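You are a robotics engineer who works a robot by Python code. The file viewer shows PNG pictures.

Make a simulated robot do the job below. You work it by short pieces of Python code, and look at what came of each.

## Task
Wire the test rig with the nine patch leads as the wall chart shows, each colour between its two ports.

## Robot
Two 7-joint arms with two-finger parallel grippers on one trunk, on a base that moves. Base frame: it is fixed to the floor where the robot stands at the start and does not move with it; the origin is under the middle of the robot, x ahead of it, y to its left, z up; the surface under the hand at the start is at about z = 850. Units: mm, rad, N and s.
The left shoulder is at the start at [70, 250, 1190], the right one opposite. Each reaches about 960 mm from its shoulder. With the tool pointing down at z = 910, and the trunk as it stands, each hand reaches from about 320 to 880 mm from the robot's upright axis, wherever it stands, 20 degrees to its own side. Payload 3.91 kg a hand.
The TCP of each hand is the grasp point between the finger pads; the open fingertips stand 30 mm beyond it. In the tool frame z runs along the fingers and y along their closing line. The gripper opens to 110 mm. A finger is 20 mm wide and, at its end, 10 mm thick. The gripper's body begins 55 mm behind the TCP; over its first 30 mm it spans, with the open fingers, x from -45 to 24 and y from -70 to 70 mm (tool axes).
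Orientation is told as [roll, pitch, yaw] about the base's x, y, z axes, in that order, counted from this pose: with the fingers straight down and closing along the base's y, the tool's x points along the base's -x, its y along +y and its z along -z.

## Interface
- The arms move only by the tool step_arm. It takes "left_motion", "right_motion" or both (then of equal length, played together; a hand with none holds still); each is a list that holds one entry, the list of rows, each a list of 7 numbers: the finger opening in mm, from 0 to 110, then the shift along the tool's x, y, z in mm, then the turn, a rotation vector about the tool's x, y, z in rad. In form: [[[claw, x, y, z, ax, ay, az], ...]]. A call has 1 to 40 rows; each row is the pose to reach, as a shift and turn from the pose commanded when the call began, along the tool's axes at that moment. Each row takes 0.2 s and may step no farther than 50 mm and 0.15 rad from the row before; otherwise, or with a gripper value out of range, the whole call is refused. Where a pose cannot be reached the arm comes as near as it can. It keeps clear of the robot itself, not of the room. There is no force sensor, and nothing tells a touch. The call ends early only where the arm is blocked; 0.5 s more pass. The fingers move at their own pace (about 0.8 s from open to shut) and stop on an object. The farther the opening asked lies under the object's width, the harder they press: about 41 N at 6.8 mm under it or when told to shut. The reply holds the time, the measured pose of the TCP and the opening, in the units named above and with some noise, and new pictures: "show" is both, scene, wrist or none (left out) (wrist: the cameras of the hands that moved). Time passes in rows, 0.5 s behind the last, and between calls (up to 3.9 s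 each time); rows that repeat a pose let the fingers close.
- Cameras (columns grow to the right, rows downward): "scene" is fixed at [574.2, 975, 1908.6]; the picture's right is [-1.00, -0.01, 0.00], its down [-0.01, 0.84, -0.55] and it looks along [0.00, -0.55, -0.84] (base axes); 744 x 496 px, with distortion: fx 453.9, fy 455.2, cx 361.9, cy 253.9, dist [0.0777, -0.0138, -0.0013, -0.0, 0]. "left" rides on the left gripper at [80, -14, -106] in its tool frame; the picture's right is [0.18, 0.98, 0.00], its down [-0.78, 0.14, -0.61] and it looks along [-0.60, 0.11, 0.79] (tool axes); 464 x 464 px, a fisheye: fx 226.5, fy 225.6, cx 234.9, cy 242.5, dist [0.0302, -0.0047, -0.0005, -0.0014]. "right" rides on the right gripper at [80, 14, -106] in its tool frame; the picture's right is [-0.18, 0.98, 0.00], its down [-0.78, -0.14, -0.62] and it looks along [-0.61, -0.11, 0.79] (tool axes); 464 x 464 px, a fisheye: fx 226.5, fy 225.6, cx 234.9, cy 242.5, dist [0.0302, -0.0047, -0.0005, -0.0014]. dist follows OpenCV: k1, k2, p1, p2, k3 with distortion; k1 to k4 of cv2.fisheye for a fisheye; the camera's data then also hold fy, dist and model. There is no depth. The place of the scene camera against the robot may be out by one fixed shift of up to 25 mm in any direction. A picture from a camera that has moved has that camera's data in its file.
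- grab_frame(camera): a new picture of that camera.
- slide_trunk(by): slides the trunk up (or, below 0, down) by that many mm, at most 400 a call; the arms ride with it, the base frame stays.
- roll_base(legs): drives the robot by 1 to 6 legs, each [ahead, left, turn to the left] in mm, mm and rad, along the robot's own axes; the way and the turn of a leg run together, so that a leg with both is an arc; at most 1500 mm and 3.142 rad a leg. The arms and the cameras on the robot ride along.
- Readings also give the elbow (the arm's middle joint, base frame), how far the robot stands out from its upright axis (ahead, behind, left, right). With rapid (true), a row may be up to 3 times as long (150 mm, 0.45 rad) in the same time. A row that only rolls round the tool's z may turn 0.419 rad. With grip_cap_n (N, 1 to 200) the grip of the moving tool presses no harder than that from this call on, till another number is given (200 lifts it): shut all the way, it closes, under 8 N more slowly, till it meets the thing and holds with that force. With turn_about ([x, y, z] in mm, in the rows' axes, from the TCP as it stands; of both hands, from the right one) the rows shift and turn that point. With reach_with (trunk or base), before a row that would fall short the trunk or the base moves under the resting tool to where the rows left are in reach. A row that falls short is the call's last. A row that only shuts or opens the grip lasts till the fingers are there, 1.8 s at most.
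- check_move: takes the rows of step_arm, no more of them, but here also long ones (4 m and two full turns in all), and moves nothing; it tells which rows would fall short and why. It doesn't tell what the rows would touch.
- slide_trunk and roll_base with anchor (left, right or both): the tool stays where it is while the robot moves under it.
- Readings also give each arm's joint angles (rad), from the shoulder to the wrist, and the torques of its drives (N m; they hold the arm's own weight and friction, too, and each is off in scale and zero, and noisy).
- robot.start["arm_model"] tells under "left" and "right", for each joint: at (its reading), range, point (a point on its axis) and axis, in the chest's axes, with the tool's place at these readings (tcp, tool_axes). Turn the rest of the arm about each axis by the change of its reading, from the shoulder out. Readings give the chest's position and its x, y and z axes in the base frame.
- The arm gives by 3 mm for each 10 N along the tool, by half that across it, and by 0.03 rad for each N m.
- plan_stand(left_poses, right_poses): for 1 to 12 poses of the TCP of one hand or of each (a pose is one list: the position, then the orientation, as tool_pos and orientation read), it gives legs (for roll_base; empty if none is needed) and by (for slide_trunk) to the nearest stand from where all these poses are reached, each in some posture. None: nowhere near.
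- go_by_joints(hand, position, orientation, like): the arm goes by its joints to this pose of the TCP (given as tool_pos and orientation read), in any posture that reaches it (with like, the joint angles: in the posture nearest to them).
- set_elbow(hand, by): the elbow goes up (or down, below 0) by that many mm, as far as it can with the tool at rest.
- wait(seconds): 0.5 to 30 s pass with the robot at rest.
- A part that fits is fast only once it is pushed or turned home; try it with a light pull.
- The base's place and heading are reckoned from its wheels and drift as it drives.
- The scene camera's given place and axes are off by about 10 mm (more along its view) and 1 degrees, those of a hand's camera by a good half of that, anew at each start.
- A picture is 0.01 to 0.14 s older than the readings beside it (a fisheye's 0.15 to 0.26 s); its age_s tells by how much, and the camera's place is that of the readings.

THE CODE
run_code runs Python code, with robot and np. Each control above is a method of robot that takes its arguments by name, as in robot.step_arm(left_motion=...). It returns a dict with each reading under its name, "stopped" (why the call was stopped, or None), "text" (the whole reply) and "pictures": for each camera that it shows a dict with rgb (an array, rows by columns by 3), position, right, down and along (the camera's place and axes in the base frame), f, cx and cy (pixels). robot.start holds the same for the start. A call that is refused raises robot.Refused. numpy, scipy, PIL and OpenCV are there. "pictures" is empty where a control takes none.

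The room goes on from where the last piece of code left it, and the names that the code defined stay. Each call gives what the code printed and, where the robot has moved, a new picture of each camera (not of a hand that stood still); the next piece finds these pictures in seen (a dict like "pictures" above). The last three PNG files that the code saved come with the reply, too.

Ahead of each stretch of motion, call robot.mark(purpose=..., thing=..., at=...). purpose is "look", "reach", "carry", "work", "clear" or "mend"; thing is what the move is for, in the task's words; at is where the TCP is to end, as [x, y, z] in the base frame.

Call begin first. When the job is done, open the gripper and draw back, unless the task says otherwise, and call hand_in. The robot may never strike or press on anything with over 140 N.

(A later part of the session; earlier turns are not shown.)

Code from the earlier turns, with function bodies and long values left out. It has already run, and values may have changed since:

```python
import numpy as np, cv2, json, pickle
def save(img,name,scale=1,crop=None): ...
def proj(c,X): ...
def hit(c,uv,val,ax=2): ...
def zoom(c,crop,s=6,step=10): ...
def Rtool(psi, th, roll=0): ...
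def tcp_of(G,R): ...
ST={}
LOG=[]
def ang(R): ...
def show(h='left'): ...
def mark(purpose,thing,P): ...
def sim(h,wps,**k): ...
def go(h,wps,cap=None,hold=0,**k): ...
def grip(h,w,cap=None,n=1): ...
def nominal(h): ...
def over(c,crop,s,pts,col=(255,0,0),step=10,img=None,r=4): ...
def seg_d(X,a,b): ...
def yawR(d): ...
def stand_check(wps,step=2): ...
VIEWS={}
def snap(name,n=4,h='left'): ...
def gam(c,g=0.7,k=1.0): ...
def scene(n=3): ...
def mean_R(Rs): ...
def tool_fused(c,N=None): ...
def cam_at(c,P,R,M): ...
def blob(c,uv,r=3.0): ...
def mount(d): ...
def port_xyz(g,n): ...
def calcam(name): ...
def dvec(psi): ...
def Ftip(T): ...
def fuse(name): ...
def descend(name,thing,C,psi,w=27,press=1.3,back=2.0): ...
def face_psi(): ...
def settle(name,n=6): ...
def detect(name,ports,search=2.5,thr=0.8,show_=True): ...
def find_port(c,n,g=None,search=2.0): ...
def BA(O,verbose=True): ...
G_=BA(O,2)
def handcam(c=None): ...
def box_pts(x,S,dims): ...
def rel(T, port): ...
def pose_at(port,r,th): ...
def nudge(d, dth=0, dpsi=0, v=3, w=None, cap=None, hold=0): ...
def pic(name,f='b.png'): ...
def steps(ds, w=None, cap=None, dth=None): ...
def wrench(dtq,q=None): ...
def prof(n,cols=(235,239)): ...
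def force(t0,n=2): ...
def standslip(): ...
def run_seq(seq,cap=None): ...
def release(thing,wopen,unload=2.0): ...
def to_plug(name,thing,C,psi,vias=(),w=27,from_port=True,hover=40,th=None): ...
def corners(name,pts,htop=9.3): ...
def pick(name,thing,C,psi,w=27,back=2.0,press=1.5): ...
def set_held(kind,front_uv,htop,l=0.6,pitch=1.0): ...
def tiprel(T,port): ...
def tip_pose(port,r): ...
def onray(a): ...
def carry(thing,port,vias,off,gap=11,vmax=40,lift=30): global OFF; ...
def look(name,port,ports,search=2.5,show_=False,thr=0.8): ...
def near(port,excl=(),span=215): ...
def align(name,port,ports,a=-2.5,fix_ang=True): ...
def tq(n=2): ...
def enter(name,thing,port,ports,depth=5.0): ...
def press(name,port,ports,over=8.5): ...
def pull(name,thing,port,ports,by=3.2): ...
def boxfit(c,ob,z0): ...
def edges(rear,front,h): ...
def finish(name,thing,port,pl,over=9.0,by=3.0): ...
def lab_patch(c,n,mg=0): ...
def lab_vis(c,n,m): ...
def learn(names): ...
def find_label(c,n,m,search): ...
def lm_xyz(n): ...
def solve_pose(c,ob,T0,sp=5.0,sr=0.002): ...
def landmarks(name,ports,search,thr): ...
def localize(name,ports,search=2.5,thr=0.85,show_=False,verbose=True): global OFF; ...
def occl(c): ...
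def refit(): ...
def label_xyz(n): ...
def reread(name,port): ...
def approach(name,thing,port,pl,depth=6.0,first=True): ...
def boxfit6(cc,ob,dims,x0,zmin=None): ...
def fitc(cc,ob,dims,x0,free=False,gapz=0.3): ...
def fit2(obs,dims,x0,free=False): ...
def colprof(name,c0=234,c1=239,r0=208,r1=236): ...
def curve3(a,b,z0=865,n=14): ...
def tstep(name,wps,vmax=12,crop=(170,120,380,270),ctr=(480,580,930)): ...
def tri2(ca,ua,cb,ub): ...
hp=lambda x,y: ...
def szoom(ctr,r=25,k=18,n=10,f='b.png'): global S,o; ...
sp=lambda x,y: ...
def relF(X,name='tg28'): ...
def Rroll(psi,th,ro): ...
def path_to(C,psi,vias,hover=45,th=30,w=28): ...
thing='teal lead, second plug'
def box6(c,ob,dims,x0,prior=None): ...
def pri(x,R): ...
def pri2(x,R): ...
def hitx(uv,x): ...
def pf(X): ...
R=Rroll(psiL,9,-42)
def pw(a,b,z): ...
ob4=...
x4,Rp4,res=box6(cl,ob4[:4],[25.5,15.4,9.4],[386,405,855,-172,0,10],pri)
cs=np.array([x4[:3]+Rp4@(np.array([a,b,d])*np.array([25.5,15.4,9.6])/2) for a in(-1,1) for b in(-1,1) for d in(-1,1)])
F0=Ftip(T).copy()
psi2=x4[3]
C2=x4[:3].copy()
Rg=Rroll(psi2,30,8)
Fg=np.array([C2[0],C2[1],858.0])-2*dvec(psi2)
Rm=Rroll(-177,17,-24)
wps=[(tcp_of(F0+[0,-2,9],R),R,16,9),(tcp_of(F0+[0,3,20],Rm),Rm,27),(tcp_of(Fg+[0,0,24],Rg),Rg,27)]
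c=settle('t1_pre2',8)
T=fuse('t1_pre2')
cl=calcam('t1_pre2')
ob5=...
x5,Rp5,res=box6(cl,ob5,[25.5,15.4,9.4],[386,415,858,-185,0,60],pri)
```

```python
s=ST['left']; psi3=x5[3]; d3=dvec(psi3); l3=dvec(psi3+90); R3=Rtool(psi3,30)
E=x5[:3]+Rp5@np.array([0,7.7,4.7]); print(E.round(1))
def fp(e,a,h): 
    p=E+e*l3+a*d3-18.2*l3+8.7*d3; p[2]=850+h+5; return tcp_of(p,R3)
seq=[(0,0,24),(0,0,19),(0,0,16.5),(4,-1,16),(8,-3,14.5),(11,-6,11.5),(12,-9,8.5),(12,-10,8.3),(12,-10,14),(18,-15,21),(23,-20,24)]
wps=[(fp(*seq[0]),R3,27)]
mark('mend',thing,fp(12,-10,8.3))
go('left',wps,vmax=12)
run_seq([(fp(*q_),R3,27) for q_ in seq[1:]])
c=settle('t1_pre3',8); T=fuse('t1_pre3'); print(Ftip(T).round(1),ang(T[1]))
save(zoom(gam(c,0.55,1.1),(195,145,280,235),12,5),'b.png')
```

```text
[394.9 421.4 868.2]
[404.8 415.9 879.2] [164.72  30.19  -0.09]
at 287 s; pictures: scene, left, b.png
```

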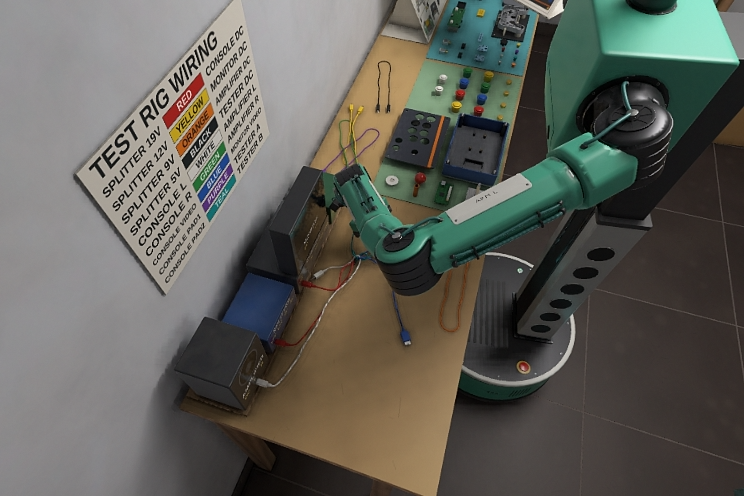

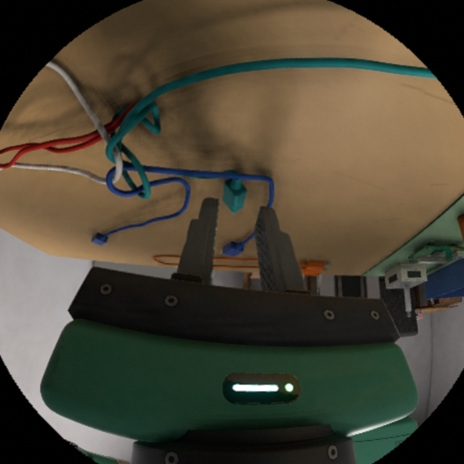

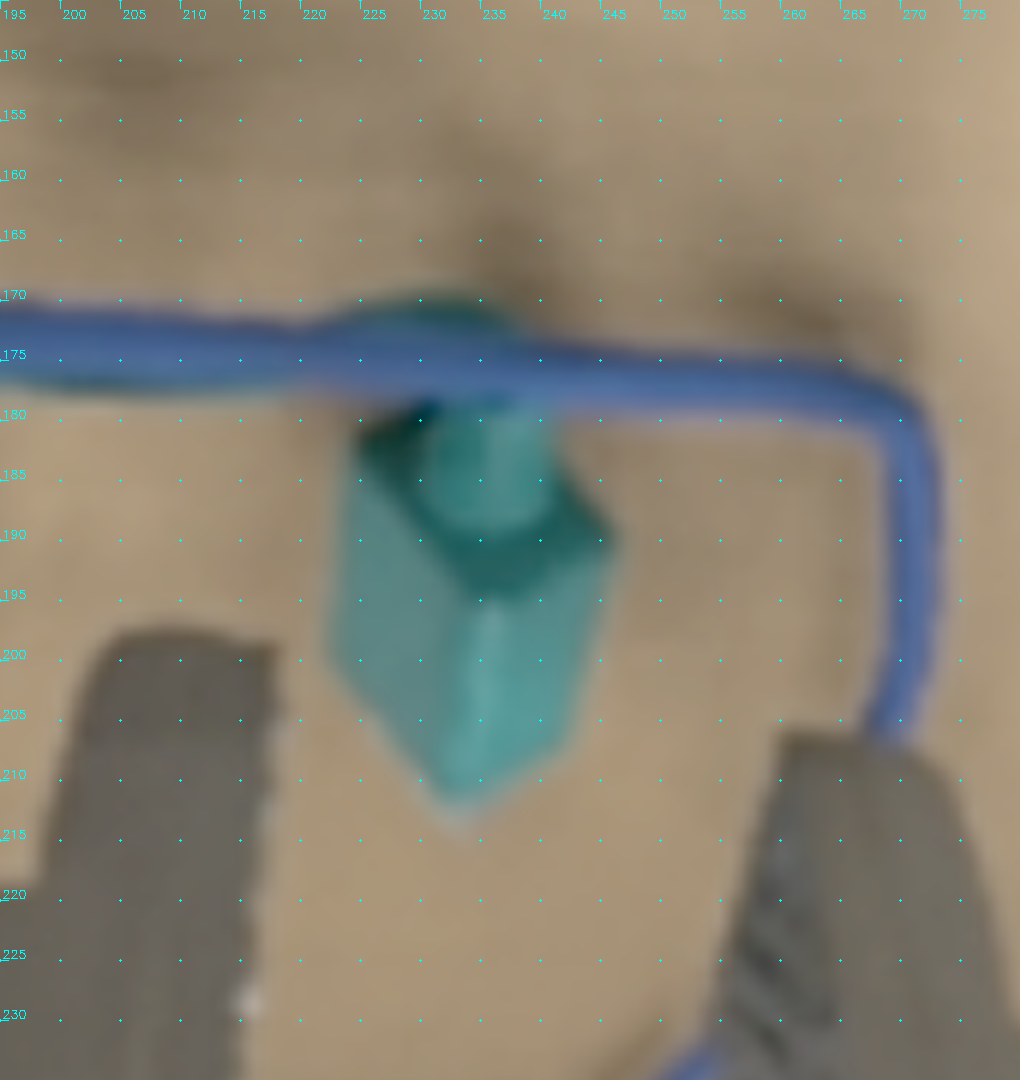

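```python
cl=calcam('t1_pre3')
ob6=[((-1,-1,1),(224.5,181.3)),((-1,1,1),(235.3,195.8)),((-1,1,-1),(247,190)),((1,1,-1),(242,207)),((1,-1,1),(222,200)),((1,1,1),(232.8,212.8))]
x6,Rp6,res=box6(cl,ob6,[25.5,15.4,9.4],[396,415,858,-195,0,50],pri); print(x6.round(1),res.round(1))
save(zoom(gam(VIEWS['t1_pre3'],0.55,1.1),(70,60,300,260),5,10),'a.png')
print(LOG[-1].keys())
print(hit(cl,[(200,174),(235,176),(265,178),(271,185),(270,200),(253,233)],857).round(0))
```

```text
[ 399.4  420.5  859.3 -191.8   -1.1   49.1] [-1.1 -0.6  0.8  0.2 -0.   0.   0.4  0.8 -0.2 -0.7  0.1  0.6 -0.2]
dict_keys(['stopped', 'text', 'clock', 'left_tool_pos', 'left_orientation', 'left_gripper_width', 'left_joint angles', 'left_joint torques', 'left_elbow', 'right_tool_pos', 'right_orientation', 'right_gripper_width', 'right_joint angles', 'right_joint torques', 'right_elbow', 'trunk travel left (down, up)', 'robot x, y, heading', 'stands out', 'chest position', 'chest axes'])
[[422. 441. 857.]
 [419. 417. 857.]
 [417. 397. 857.]
 [410. 393. 857.]
 [390. 393. 857.]
 [328. 409. 857.]]
at 287 s; pictures: a.png
```

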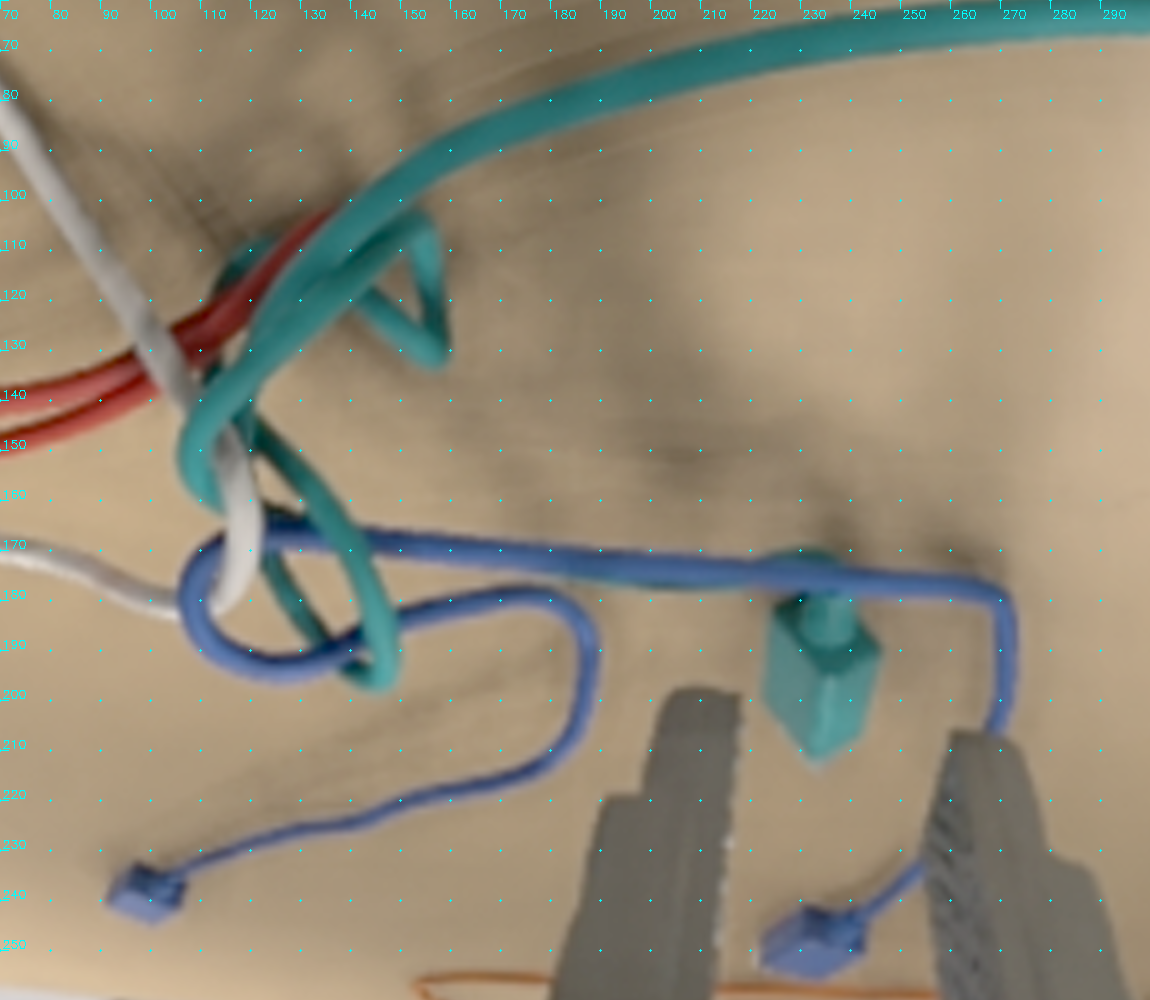

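```python
s=ST['left']; psi3=x6[3]; d3=dvec(psi3); l3=dvec(psi3+90); R3=Rroll(psi3,15,20); print(R3[:,1]@l3, R3[:,1][2], R3[:,0]@d3)
PIV=x6[:3]+Rp6@np.array([0,-7.7,-4.7]); print(PIV.round(1))
def fp(e,h,a=-4,w=18):
    p=PIV+e*l3+a*d3; p[2]=850+h; return p-R3@np.array([10,w/2,30])
seq=[(-1,19),(-1,16),(4.5,14),(8.5,11.7),(10.5,10),(14,9.6),(17.5,9.6)]
mark('mend',thing,fp(17.5,9.6))
wps=[(fp(-1,26),R3,17.5)]; sim('left',wps,vmax=12); go('left',wps,vmax=12)
run_seq([(fp(*q_),R3,17.5) for q_ in seq])
c=settle('t1_cage',8); T=fuse('t1_cage'); print(Ftip(T).round(1),ang(T[1]),ST['left']['w'],'cmd',(fp(17.5,9.6)+30*R3[:,2]).round(1))
save(zoom(gam(c,0.55,1.1),(200,170,275,250),12,5),'b.png')
```

```text
0.9396926207859083 0.34202014332566866 -0.9659258262890681
[399.9 421.9 850.4]
sim rows 6 q end [ 1.04  0.83 -1.59  1.72  1.59 -1.29 -2.73] min margin 0.27 err 0.0
[392.9 416.1 859.8] [168.31  14.8   19.97] 17.7 cmd [392.7 415.1 859. ]
at 292 s; pictures: scene, left, b.png
```

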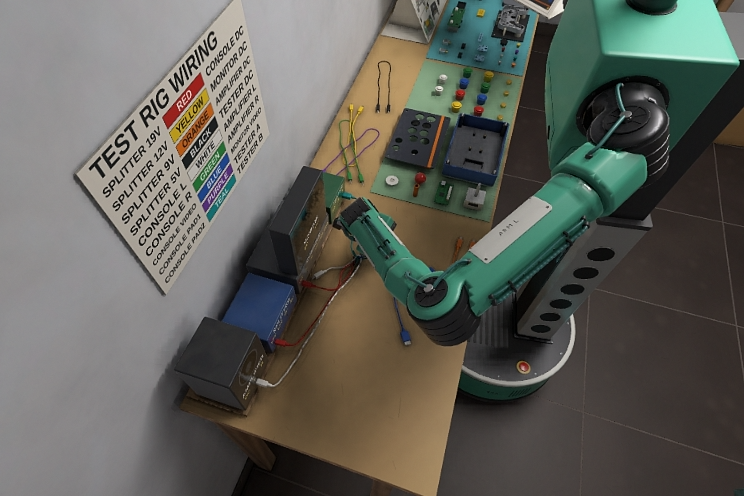

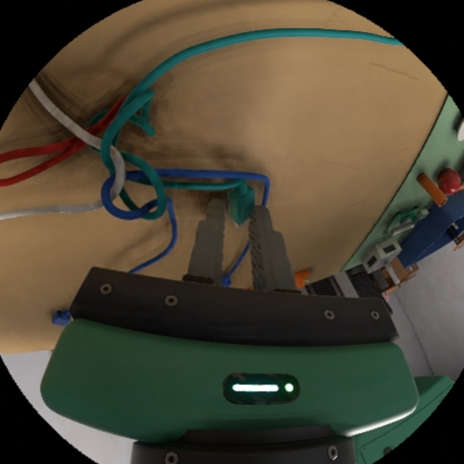

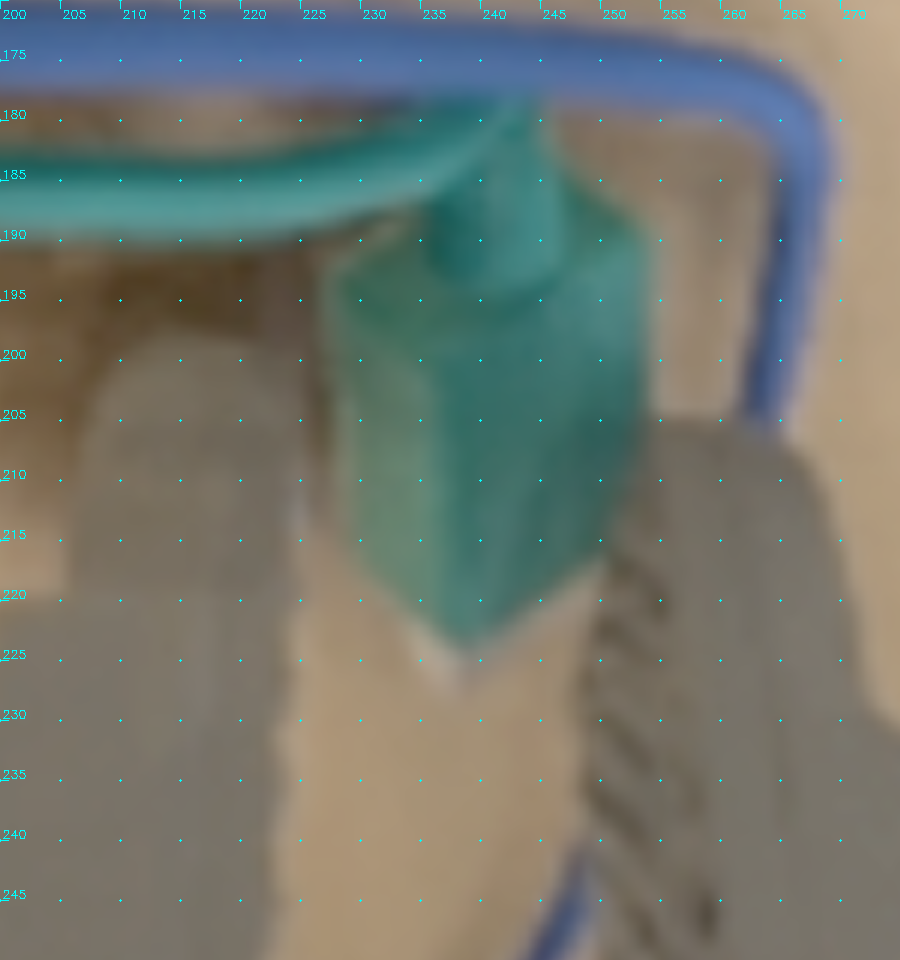

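```python
cl=calcam('t1_cage')
ob7=[((-1,-1,1),(236,200.5)),((-1,1,1),(254,189.5)),((-1,-1,-1),(227.3,193)),((1,-1,-1),(229.5,217)),((1,-1,1),(238.5,224.8)),((1,1,1),(251,216))]
for dims in ([25.5,15.4,9.4],[26,16,10]):
    x7,Rp7,res=box6(cl,ob7,dims,[398,415,855,-192,0,0],pri); print(x7.round(1),res.round(1))
    cs=np.array([x7[:3]+Rp7@(np.array([a,b,d])*np.array(dims)/2) for a in(-1,1) for b in(-1,1) for d in(-1,1)])
    print(((cs-Ftip(T))@T[1]).round(1).tolist())
save(over(gam(VIEWS['t1_cage'],0.5,1.2),(215,175,265,235),16,proj(cl,cs),step=5),'b.png')
```

```text
[ 399.2  412.1  857.4 -179.6   -0.4  -22.3] [ 0.2  0.1  0.8 -0.2 -0.6 -0.5 -1.   1.  -1.5  1.1  2.3 -1.1 -0.3]
[[17.1, -9.5, -4.0], [16.0, -3.3, -10.9], [22.7, 1.6, 5.1], [21.6, 7.8, -1.8], [-6.5, -4.6, 4.3], [-7.6, 1.7, -2.6], [-0.9, 6.5, 13.4], [-2.0, 12.8, 6.5]]
[ 399.3  412.1  857.4 -179.5   -0.7  -22.4] [ 0.2  0.4  1.6 -0.4 -1.3 -0.8 -1.5  1.  -1.5  1.7  2.9 -1.  -0.5]
[[17.3, -10.0, -4.2], [16.1, -3.3, -11.5], [23.2, 1.5, 5.3], [21.9, 8.2, -2.0], [-6.7, -4.9, 4.5], [-7.9, 1.8, -2.9], [-0.8, 6.6, 13.9], [-2.1, 13.2, 6.6]]
at 292 s; pictures: b.png
```

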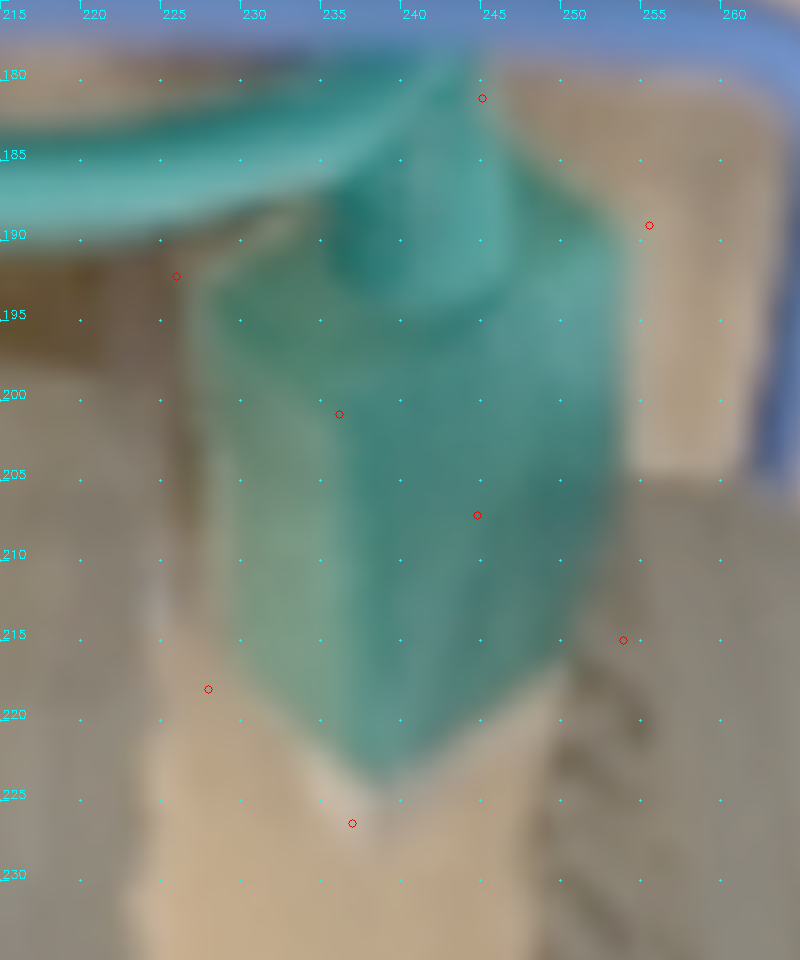

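```python
s=ST['left']; RI=T[0]+T[1]@np.array([10,-8.85,30]); print(RI.round(1))
def fr(P,R,w): return np.array(P)-R@np.array([10,-w/2,30])
Ra=Rroll(-188,15,20); Rb=Rroll(-185,19,14); Rc=Rroll(-185,22,10)
RIa=RI+[0,0,-0.3]; RIb=np.r_[RI[:2]+2*dvec(5)[:2],852.0]; RIc=np.r_[RI[:2]+3*dvec(5)[:2],851.0]
seq=[(fr(RIa,Ra,22),Ra,23),(fr(RIa,Ra,22.5),Ra,23),(fr(RIb,Rb,22.5),Rb,23),(fr(RIc,Rc,22.5),Rc,23)]
run_seq(seq)
c=settle('t1_cage2',8); T=fuse('t1_cage2'); print(Ftip(T).round(1),ang(T[1]),ST['left']['w'])
save(zoom(gam(c,0.55,1.1),(200,170,275,250),12,5),'b.png')
```

```text
[403.8 421.4 854.4]
[394.2 412.  856.5] [175.07  22.32   9.56] 22.6
at 293 s; pictures: scene, left, b.png
```

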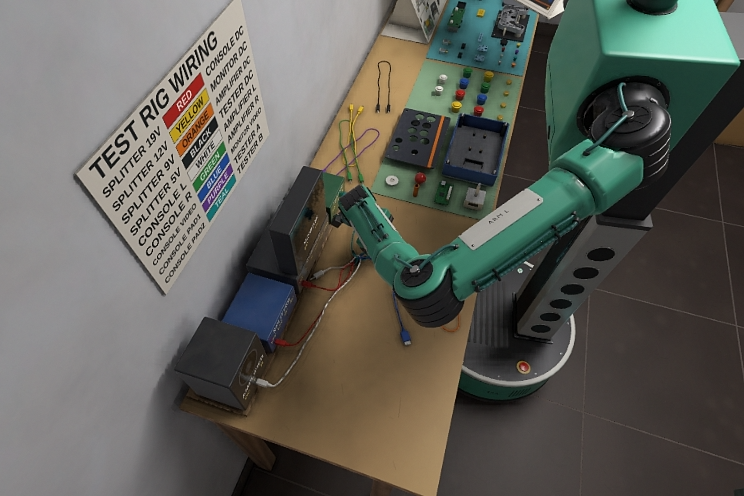

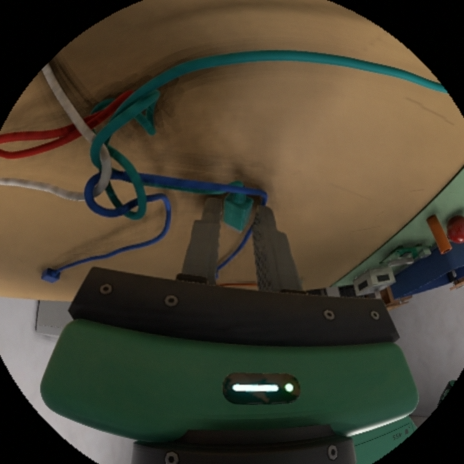

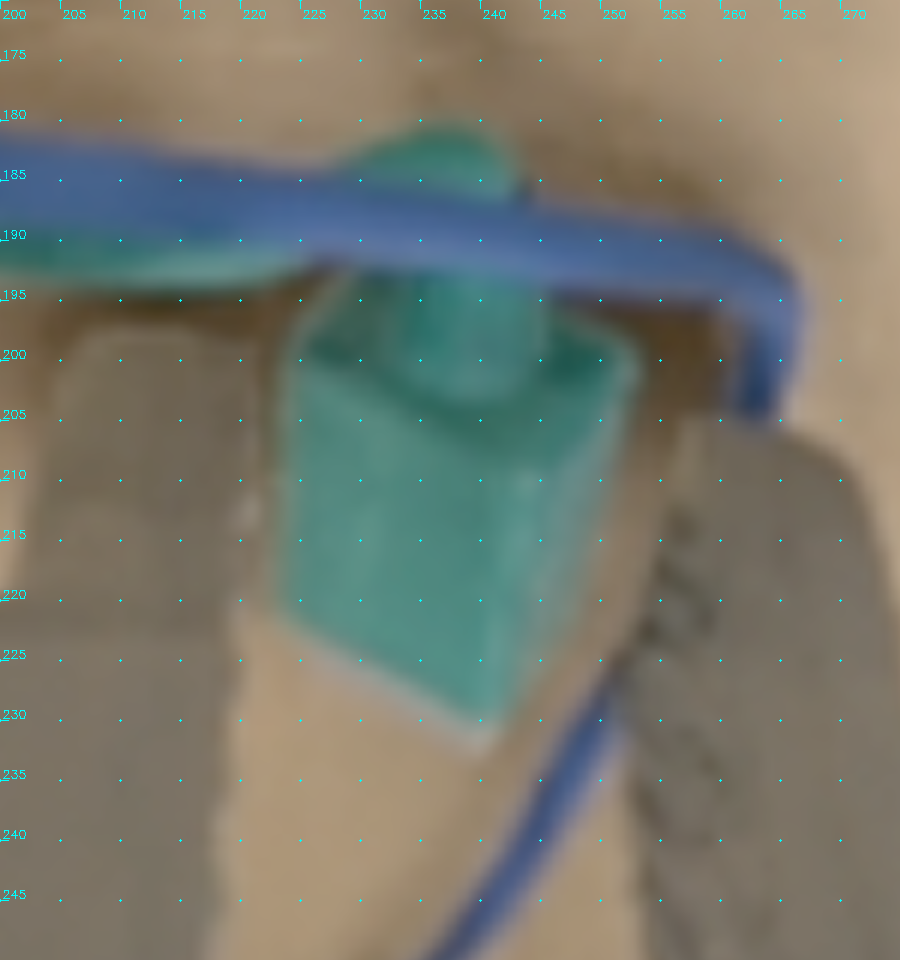

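```python
cl=calcam('t1_cage2')
ob8=[((-1,-1,1),(223.7,199.5)),((-1,1,1),(244.5,209.3)),((-1,1,-1),(253.3,200)),((1,-1,1),(223,221.8)),((1,1,1),(240.7,231.5)),((1,1,-1),(247.5,222))]
for dims in ([25.5,15.4,9.4],):
    x8,Rp8,res=box6(cl,ob8[:5],dims,[398,415,855,-185,0,30],pri); print(x8.round(1),res.round(1))
    cs=np.array([x8[:3]+Rp8@(np.array([a,b,d])*np.array(dims)/2) for a in(-1,1) for b in(-1,1) for d in(-1,1)])
    print(((cs-Ftip(T))@T[1]).round(1).tolist())
print(hit(cl,[(262,204),(251,228),(240,245)],852.3).round(0), ((hit(cl,[(262,204),(251,228),(240,245)],852.3)-Ftip(T))@T[1]).round(1))
```

```text
[ 400.3  412.6  858.6 -178.8   -0.3   37.3] [-0.3 -0.8  0.6  0.6 -0.6 -0.1 -0.3 -0.1  0.7  0.5 -0.1]
[[19.1, -6.8, -2.2], [15.3, -11.1, -9.6], [17.5, 6.8, -9.3], [13.7, 2.5, -16.7], [-4.2, -4.1, 8.0], [-7.9, -8.5, 0.6], [-5.8, 9.4, 0.9], [-9.5, 5.1, -6.6]]
[[400. 394. 852.]
 [369. 398. 852.]
 [341. 404. 852.]] [[  9.3  16.2   3.8]
 [-19.4  15.5  15.4]
 [-46.   12.   25.7]]
at 293 s; pictures: none, as the robot has not moved
```

```python
s=ST['left']; TRw=x8[:3]+Rp8@np.array([-3,-7.7,4.7]); print(TRw.round(1))
def fq(psi,th,ro,w,hRI,shift=0):
    R=Rroll(psi,th,ro); l=dvec(psi+90); RIw=TRw+((TRw[2]-850-hRI)*np.tan(np.radians(ro))+shift-0.5)*l-3*dvec(psi); RIw[2]=850+hRI
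    return RIw-R@np.array([10,-w/2,30]),R
seq=[(*fq(-183,19,16,22.6,2.2),23),(*fq(-181,16,21,22.6,2.8,0.3),23),(*fq(-181,14,24,22.6,2.6,0.5),23)]
for P_,R_,w_ in seq: print((P_+30*R_[:,2]).round(1))
mark('reach',thing,seq[-1][0])
run_seq(seq); grip('left',0)
c=settle('t1_grip2',8); T=fuse('t1_grip2'); print(Ftip(T).round(1),ang(T[1]),ST['left']['w'])
save(zoom(gam(c,0.55,1.1),(200,170,275,250),12,5),'b.png')
```

```text
[403.1 421.7 857.7]
[396.1 411.  858.4]
[396.3 410.5 859.4]
[396.2 410.2 859.4]
[397.4 410.4 858.7] [179.03  14.05  24.24] 14.6
at 296 s; pictures: scene, left, b.png
```

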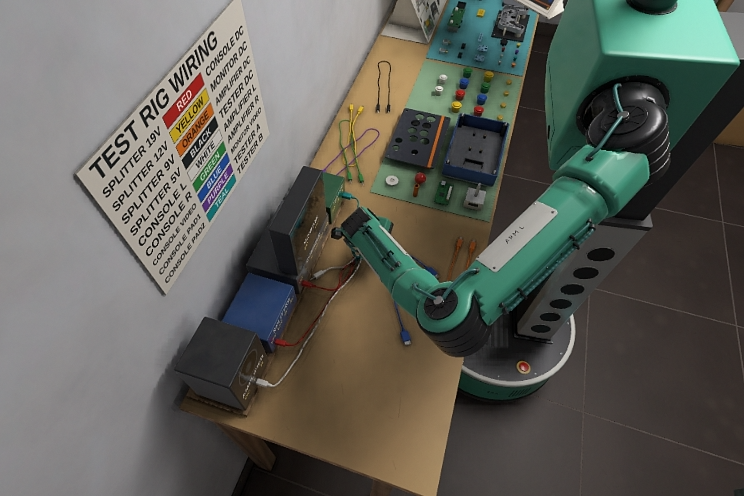

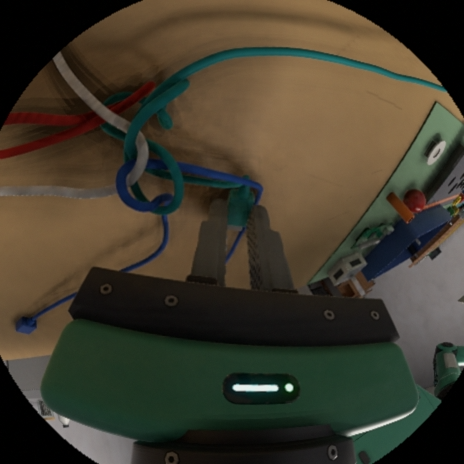

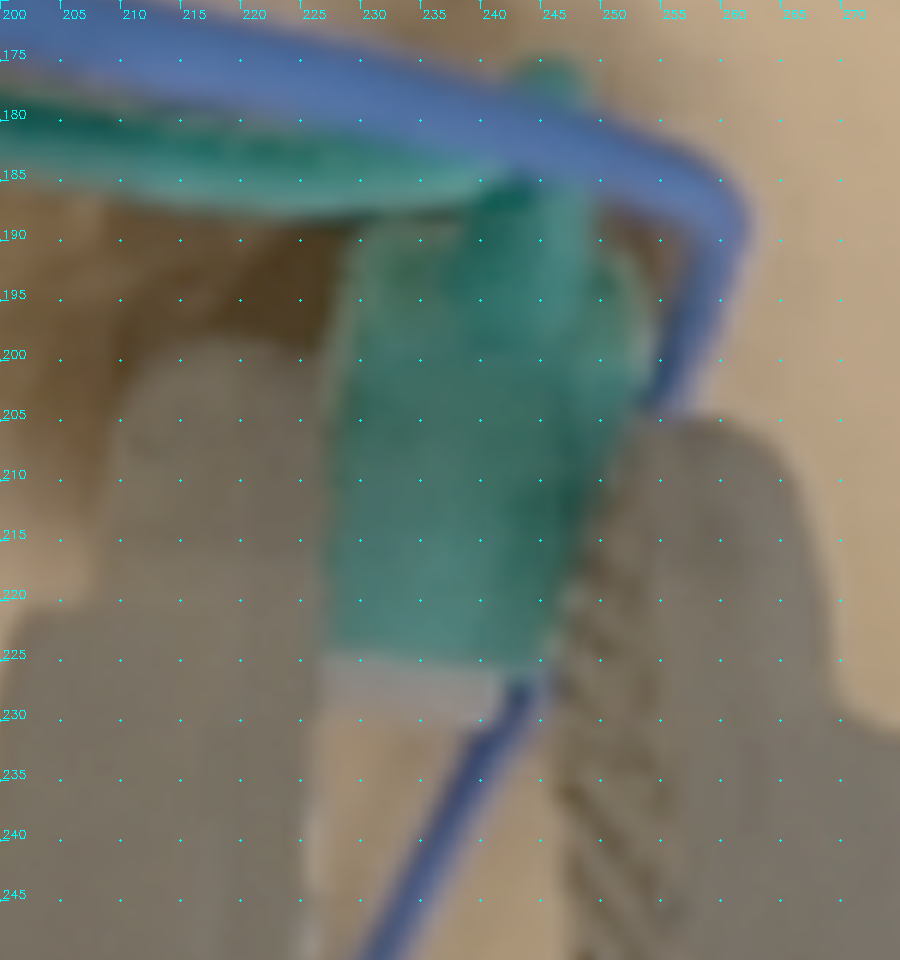

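```python
cl=calcam('t1_grip2')
ob9=[((-1,-1,1),(227.5,199.5)),((-1,1,1),(253,202)),((1,-1,1),(227,224.3)),((1,1,1),(245.7,226.3)),((-1,-1,-1),(229.5,188.5))]
def pri3(x,R): return [3*((x[:3]-Ftip(T))@T[1][:,1]-0.4),2*(x[5]-24.2),2*(x[3]+181)]+pri(x,R)
x9,Rp9,res=box6(cl,ob9,[25.5,15.4,9.4],[398,411,857,-181,0,24],pri3); print(x9.round(1),res.round(1))
Cin=T[1].T@(x9[:3]-Ftip(T)); print('centre in tool',Cin.round(1))
```

```text
[ 401.2  409.3  857.5 -180.4    0.    24.1] [ 1.9 -1.5  0.6 -0.3 -3.   0.7 -0.2  1.6  0.7  0.2 -0.  -0.2  1.2 -0.3]
centre in tool [4.1 0.4 0.5]
at 296 s; pictures: none, as the robot has not moved
```

```python
ps=-181; dd=dvec(ps); Cn=np.array([401.5,418,0])
def fz(a,z,th,ro=0,dv=0):
    R=Rroll(ps,th,ro); p=Cn+a*dd+[0,dv,z]; return tcp_of(p,R),R
seq=[(*fz(3.9,860,14,16,-6),0),(*fz(3.9,859.5,14,8,-2.5),0),(*fz(3.9,857.5,14,0),0),(*fz(3.9,855.7,14,0),0),(*fz(3.9,855.7,14,0),18),(*fz(1,854,22,0),18),(*fz(-1.5,853.5,30,0),18)]
mark('reach',thing,seq[-1][0]); run_seq(seq)
c=settle('t1_down3',5); T=fuse('t1_down3'); print(Ftip(T).round(1),ang(T[1]),ST['left']['w'])
save(zoom(gam(c,0.55,1.1),(200,170,275,250),12,5),'b.png')
```

```text
[401.6 417.  856. ] [178.74  30.18   0.36] 18.2
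at 298 s; pictures: scene, left, b.png
```

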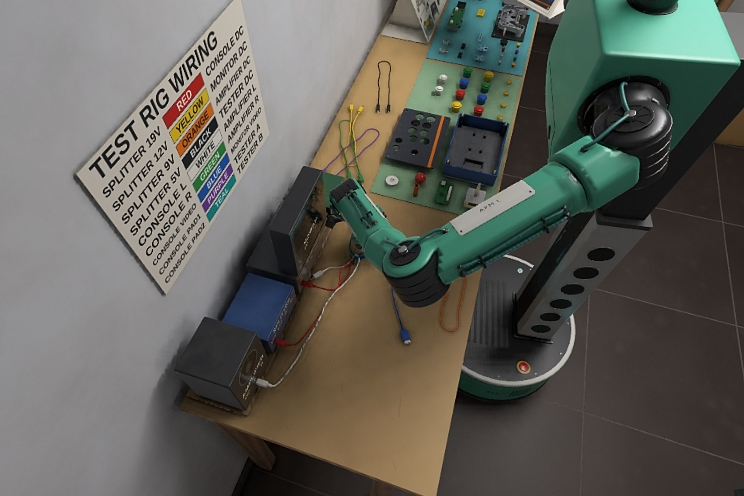

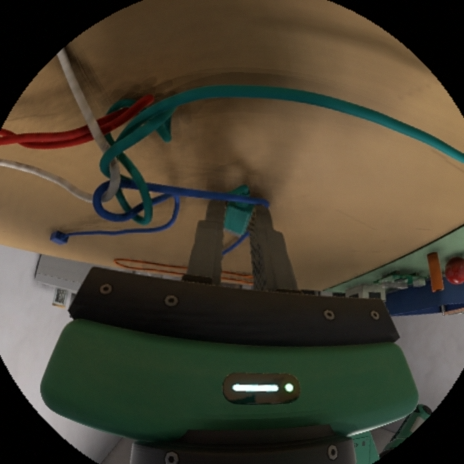

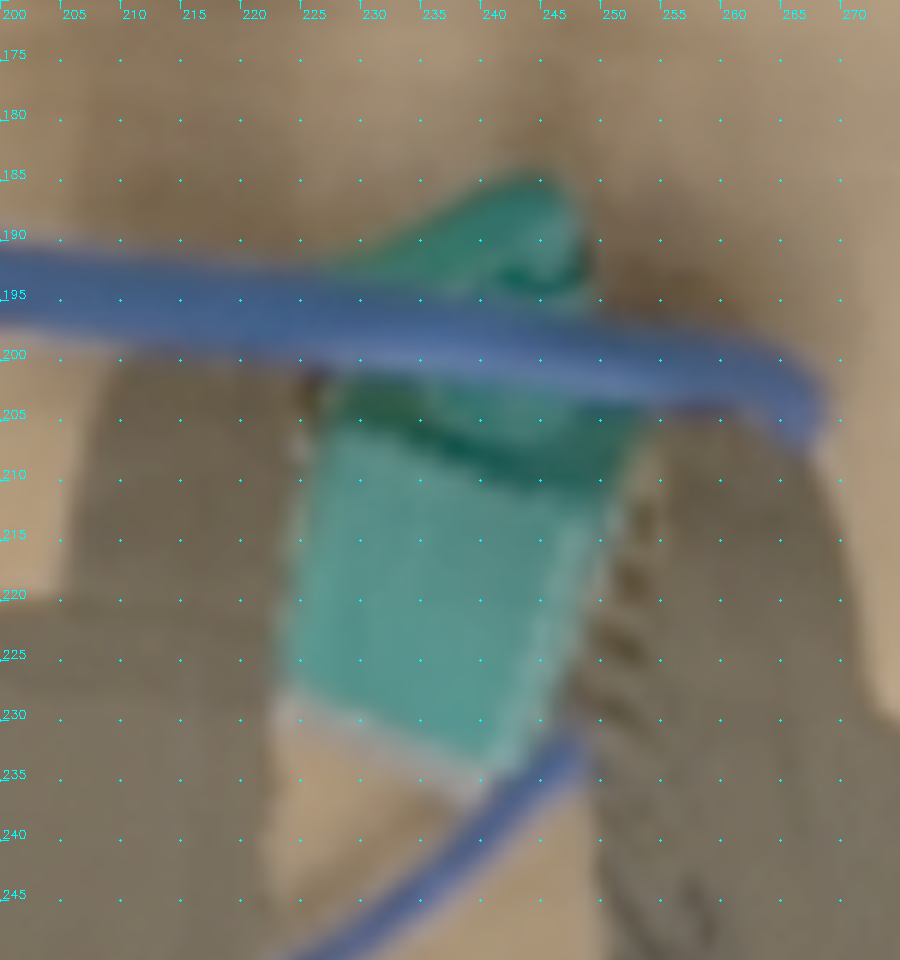

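```python
grip('left',0)
c=settle('t1_grip3',8); T=fuse('t1_grip3'); print(Ftip(T).round(1),ang(T[1]),ST['left']['w'])
cr=(214,190,262,240)
save(np.hstack([zoom(gam(VIEWS[n],0.55,1.2),cr,14,5) for n in('t0B_b','t1_grip3')]),'a.png')
print(colprof('t1_grip3',r0=204).round(0)); print(colprof('t0B_b',r0=204).round(0))
```

```text
[401.6 416.8 855.5] [178.81  30.24   0.7 ] 16.8
[28. 25. 19. 21. 31. 43. 51. 52. 51. 51. 51. 52. 52. 53. 54. 54. 55. 56. 57. 57. 58. 58. 58. 58. 58. 58. 58. 61. 70. 76. 76. 73.]
[28. 27. 27. 25. 24. 24. 24. 23. 21. 17. 15. 17. 21. 23. 24. 24. 24. 25. 25. 26. 26. 27. 27. 27. 27. 28. 28. 29. 26. 16. 14. 23.]
at 299 s; pictures: scene, a.png
```

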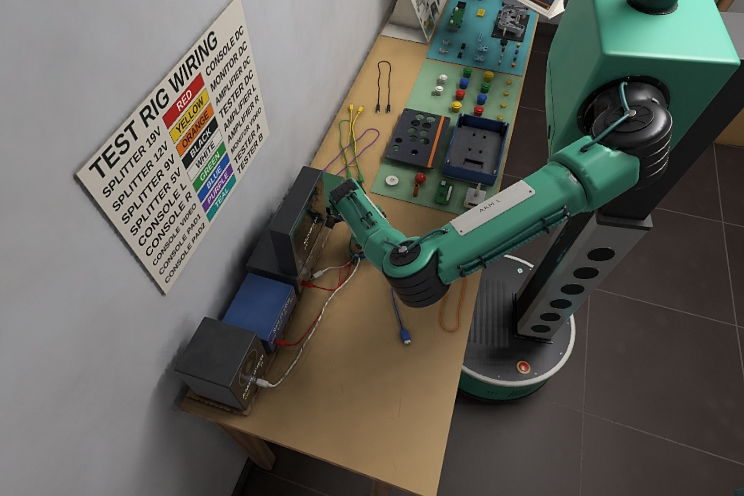

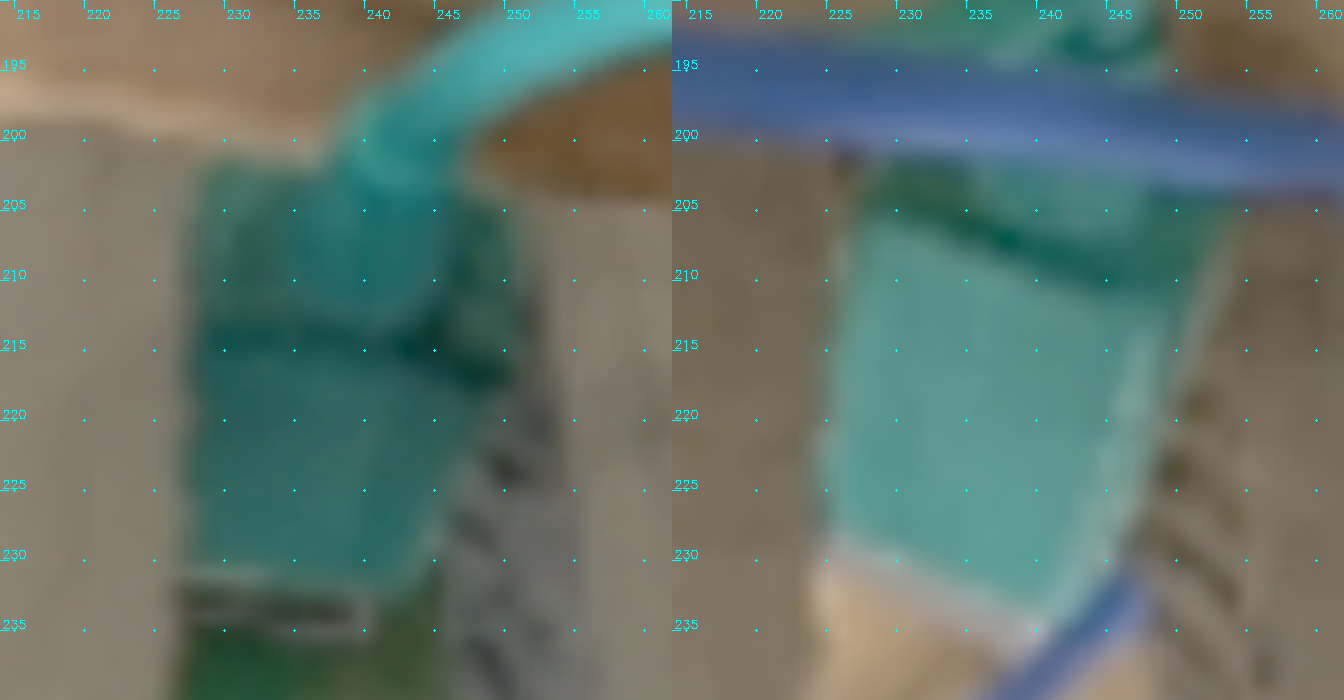

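```python
cl=calcam('t1_grip3')
ob10=[((-1,-1,1),(226.3,205)),((-1,1,1),(248.3,212.5)),((1,-1,1),(224,227.8)),((1,1,1),(241.3,234.8)),((-1,1,-1),(254.3,202.5))]
def pri4(x,R): return [3*((x[:3]-Ftip(T))@T[1][:,1]-0.4)]+pri(x,R)
for dims in ([25.5,15.4,9.4],[26,15.4,9.4],[26,16,10]):
    xa,Rpa,res=box6(cl,ob10,dims,[402,417,857,-181,5,14],pri4); print(xa.round(1),res.round(1))
# the same fit for the first plug, whose pose is known (pitch 0, roll 0)
c0=calcam('t0B_b'); T0_=G_['T']['t0B_b']
ob0=[((-1,-1,1),(226.8,214)),((-1,1,1),(250,217.5)),((1,-1,1),(226.5,230.8)),((1,1,1),(243.5,232.8)),((-1,-1,-1),(227.5,201.3))]
for dims in ([25.5,15.4,9.4],[26,16,10],[26,15,9]):
    xb,Rpb,res=box6(c0,ob0,dims,[*(Ftip(T0_)+[4,0,0]),0,0,0]); print((xb[:3]-Ftip(T0_)).round(1),xb[3:].round(1),res.round(1))
```

```text
[ 405.6  416.5  858.6 -178.1    8.2   17.9] [-0.6 -0.5  0.9  0.8 -1.2 -0.4  1.8  0.5 -0.3  0.2 -0.3 -0.3]
[ 405.3  416.5  858.4 -178.1    7.5   17.8] [-0.6 -0.5  0.8  0.8 -1.2 -0.4  1.8  0.5 -0.3  0.1 -0.3 -0.3]
[ 405.3  416.5  858.3 -177.8    7.1   17.7] [-1.3 -0.4  1.1  1.3 -1.6 -0.5  2.1  0.7  0.2 -0.2 -0.3 -0.5]
[ 8.5  1.7 -1.7] [4.7 0.3 0.7] [-0.1 -0.  -0.4 -0.6 -1.6 -0.4  1.4  0.1  0.7  0.9]
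[14.4  2.5 -5. ] [4.6 0.8 0.4] [-0.1  0.  -0.4 -0.6 -1.6 -0.4  1.4  0.1  0.7  0.8]
[4.9 1.3 0.4] [ 4.9 -1.   0.8] [-0.2 -0.1 -0.4 -0.6 -1.5 -0.4  1.3  0.1  0.7  0.9]
at 299 s; pictures: none, as the robot has not moved
```

```python
xa,Rpa,res=box6(cl,ob10,[26,15,9],[402,417,857,-181,5,14],pri4); print(xa.round(1))
ps=-180; dd=dvec(ps); ll=dvec(ps+90); PIV=xa[:3]+Rpa@np.array([0,-7.5,-4.5]); print(PIV.round(1))
def fq(th,ro,w,hRI,aF):
    R=Rroll(ps,th,ro); RIw=PIV+(-5.5+(7.2-hRI)*np.tan(np.radians(ro)))*ll+(aF-10*np.cos(np.radians(th)))*dd; RIw[2]=850+hRI
    return RIw-R@np.array([10,-w/2,30]),R
s=ST['left']
seq=[(s['P'],s['R'],22.5),(*fq(24,8,22,2.2,2.5),22.5),(*fq(19,16,22,3.6,0),22.5),(*fq(15,22,22,4.2,-2.5),22.5),(*fq(14,24,22,2.6,-3),22.5)]
for P_,R_,w_ in seq: print((P_+30*R_[:,2]).round(1))
mark('mend',thing,seq[-1][0]); run_seq(seq)
c=settle('t1_cage4',8); T=fuse('t1_cage4'); print(Ftip(T).round(1),ang(T[1]),ST['left']['w'])
save(zoom(gam(c,0.55,1.1),(200,170,275,250),12,5),'b.png')
```

```text
[ 405.3  416.5  858.5 -178.2    7.7   17.9]
[404.2 422.2 852. ]
[401.6 416.8 855.5]
[401.7 416.7 857.8]
[404.2 417.  859.8]
[406.7 417.2 860.7]
[407.2 416.6 859.3]
Traceback (most recent call last):
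  File "code181", line 9, in <module>
    mark('mend',thing,seq[-1][0]); run_seq(seq)
                                   ~~~~~~~^^^^^
  File "code49", line 8, in run_seq
    r=upd(robot.step_arm(**kw)); OPEN['left']=part[-1][2]; P0,R0=part[-1][:2]
          ~~~~~~~~~~~~~~^^^^^^
Refused: row 2 steps farther than a row can; nothing moved
at 299 s; pictures: scene
```

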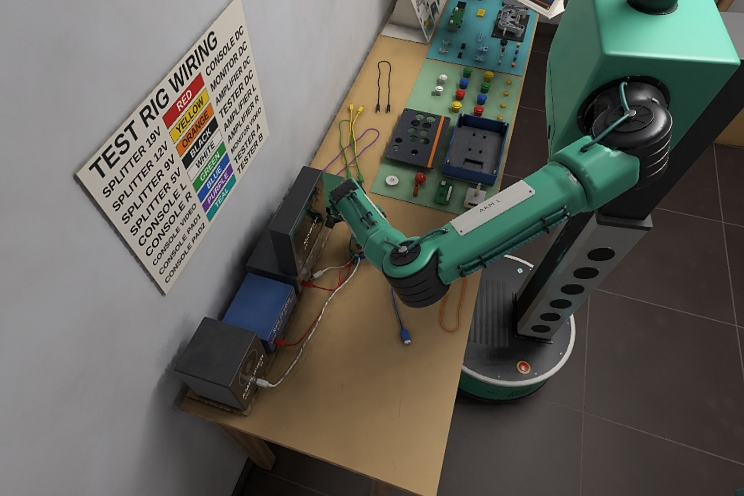

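```python
bz=2.0
seq=[(s['P'],s['R'],22.5),(*fq(26,6,22,1.8+bz,3),22.5),(*fq(22,12,22,2.8+bz,1),22.5),(*fq(18,18,22,3.8+bz,-1.5),22.5),(*fq(14,24,22,4.2+bz,-3),22.5),(*fq(14,24,22,2.6+bz,-3),22.5)]
mark('mend',thing,seq[-1][0]); run_seq(seq)
c=settle('t1_cage4',8); T=fuse('t1_cage4'); print(Ftip(T).round(1),ang(T[1]),ST['left']['w'],ST['left']['tq'])
save(zoom(gam(c,0.55,1.1),(200,170,275,250),12,5),'b.png')
```

```text
[407.9 419.4 859.9] [-179.74   13.6    23.16] 22.8 [17.44  5.19  8.63  2.58 -0.16  0.84  0.11]
at 302 s; pictures: scene, left, b.png
```

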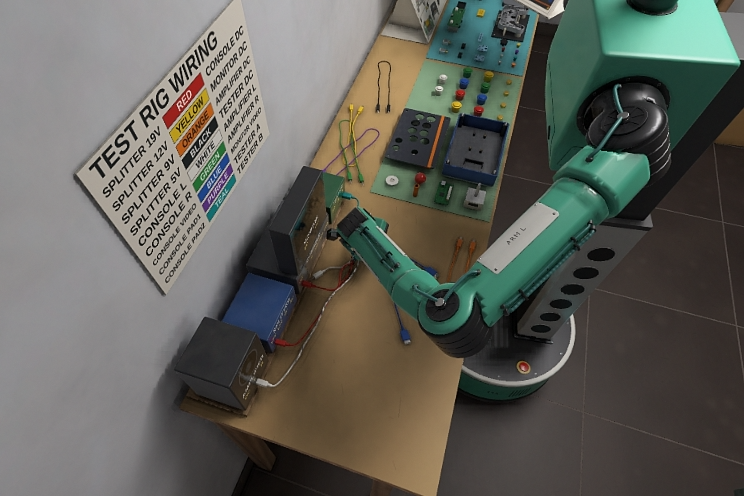

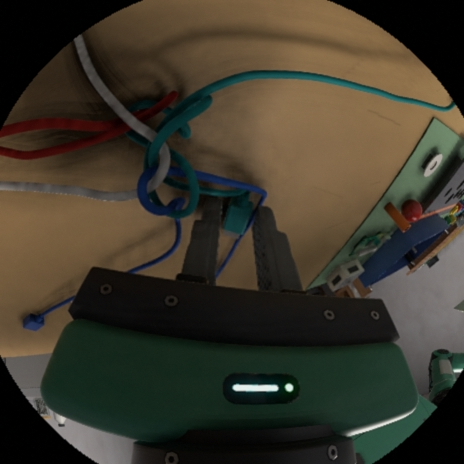

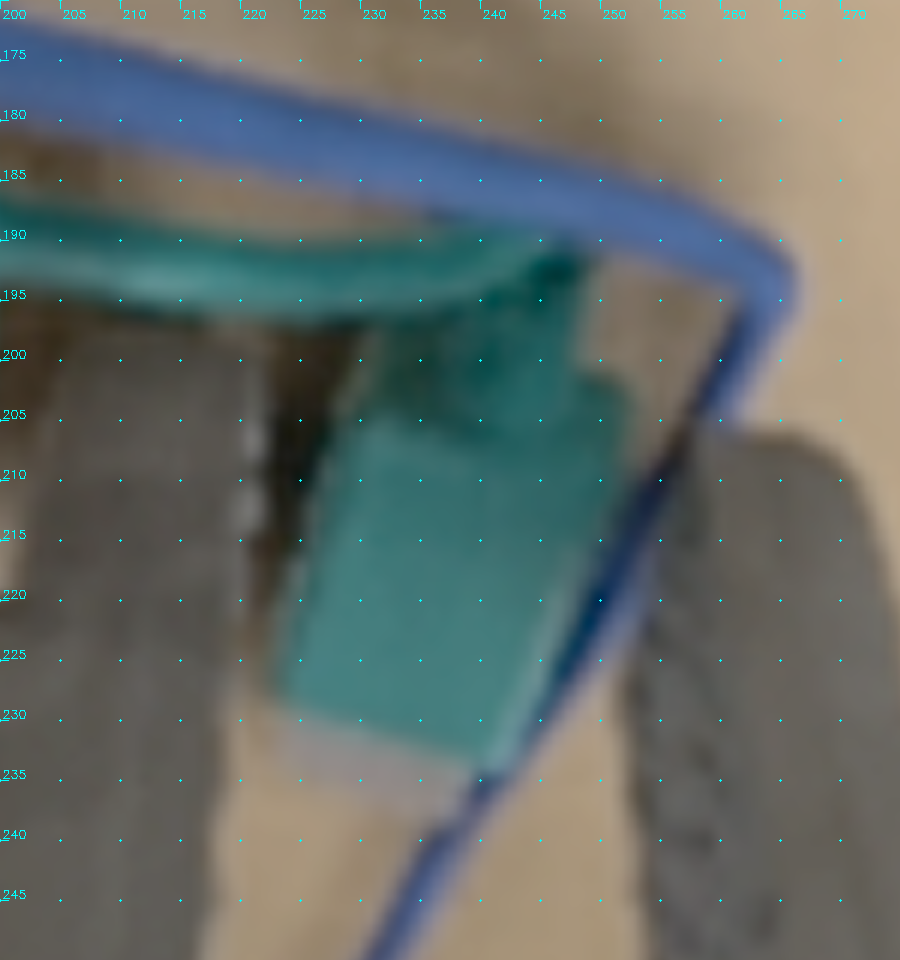

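```python
cl=calcam('t1_cage4')
ob11=[((-1,-1,1),(228.2,204.5)),((-1,1,1),(250.5,211.5)),((1,-1,1),(222.5,228.3)),((1,1,1),(241.3,234)),((-1,1,-1),(253,202))]
xb,Rpb,res=box6(cl,ob11,[26,15,9],[404,419,857,-181,0,33],pri); print(xb.round(1),res.round(1),'in tool',(T[1].T@(xb[:3]-Ftip(T))).round(1))
if abs(xb[5]-23.2)<15:
    grip('left',0)
    c=settle('t1_grip4',8); T=fuse('t1_grip4'); print(Ftip(T).round(1),ang(T[1]),ST['left']['w'])
    save(zoom(gam(c,0.55,1.1),(200,170,275,250),12,5),'b.png')
```

```text
[ 406.1  418.6  859.4 -178.9   -5.5   33.2] [-0.1  0.   0.1 -0.  -0.4 -0.1  0.4  0.2  0.  -0.  -0. ] in tool [-1.6  0.5  1.2]
[410.1 418.3 860.8] [179.92  13.42  23.56] 14.8
at 303 s; pictures: scene, left, b.png
```

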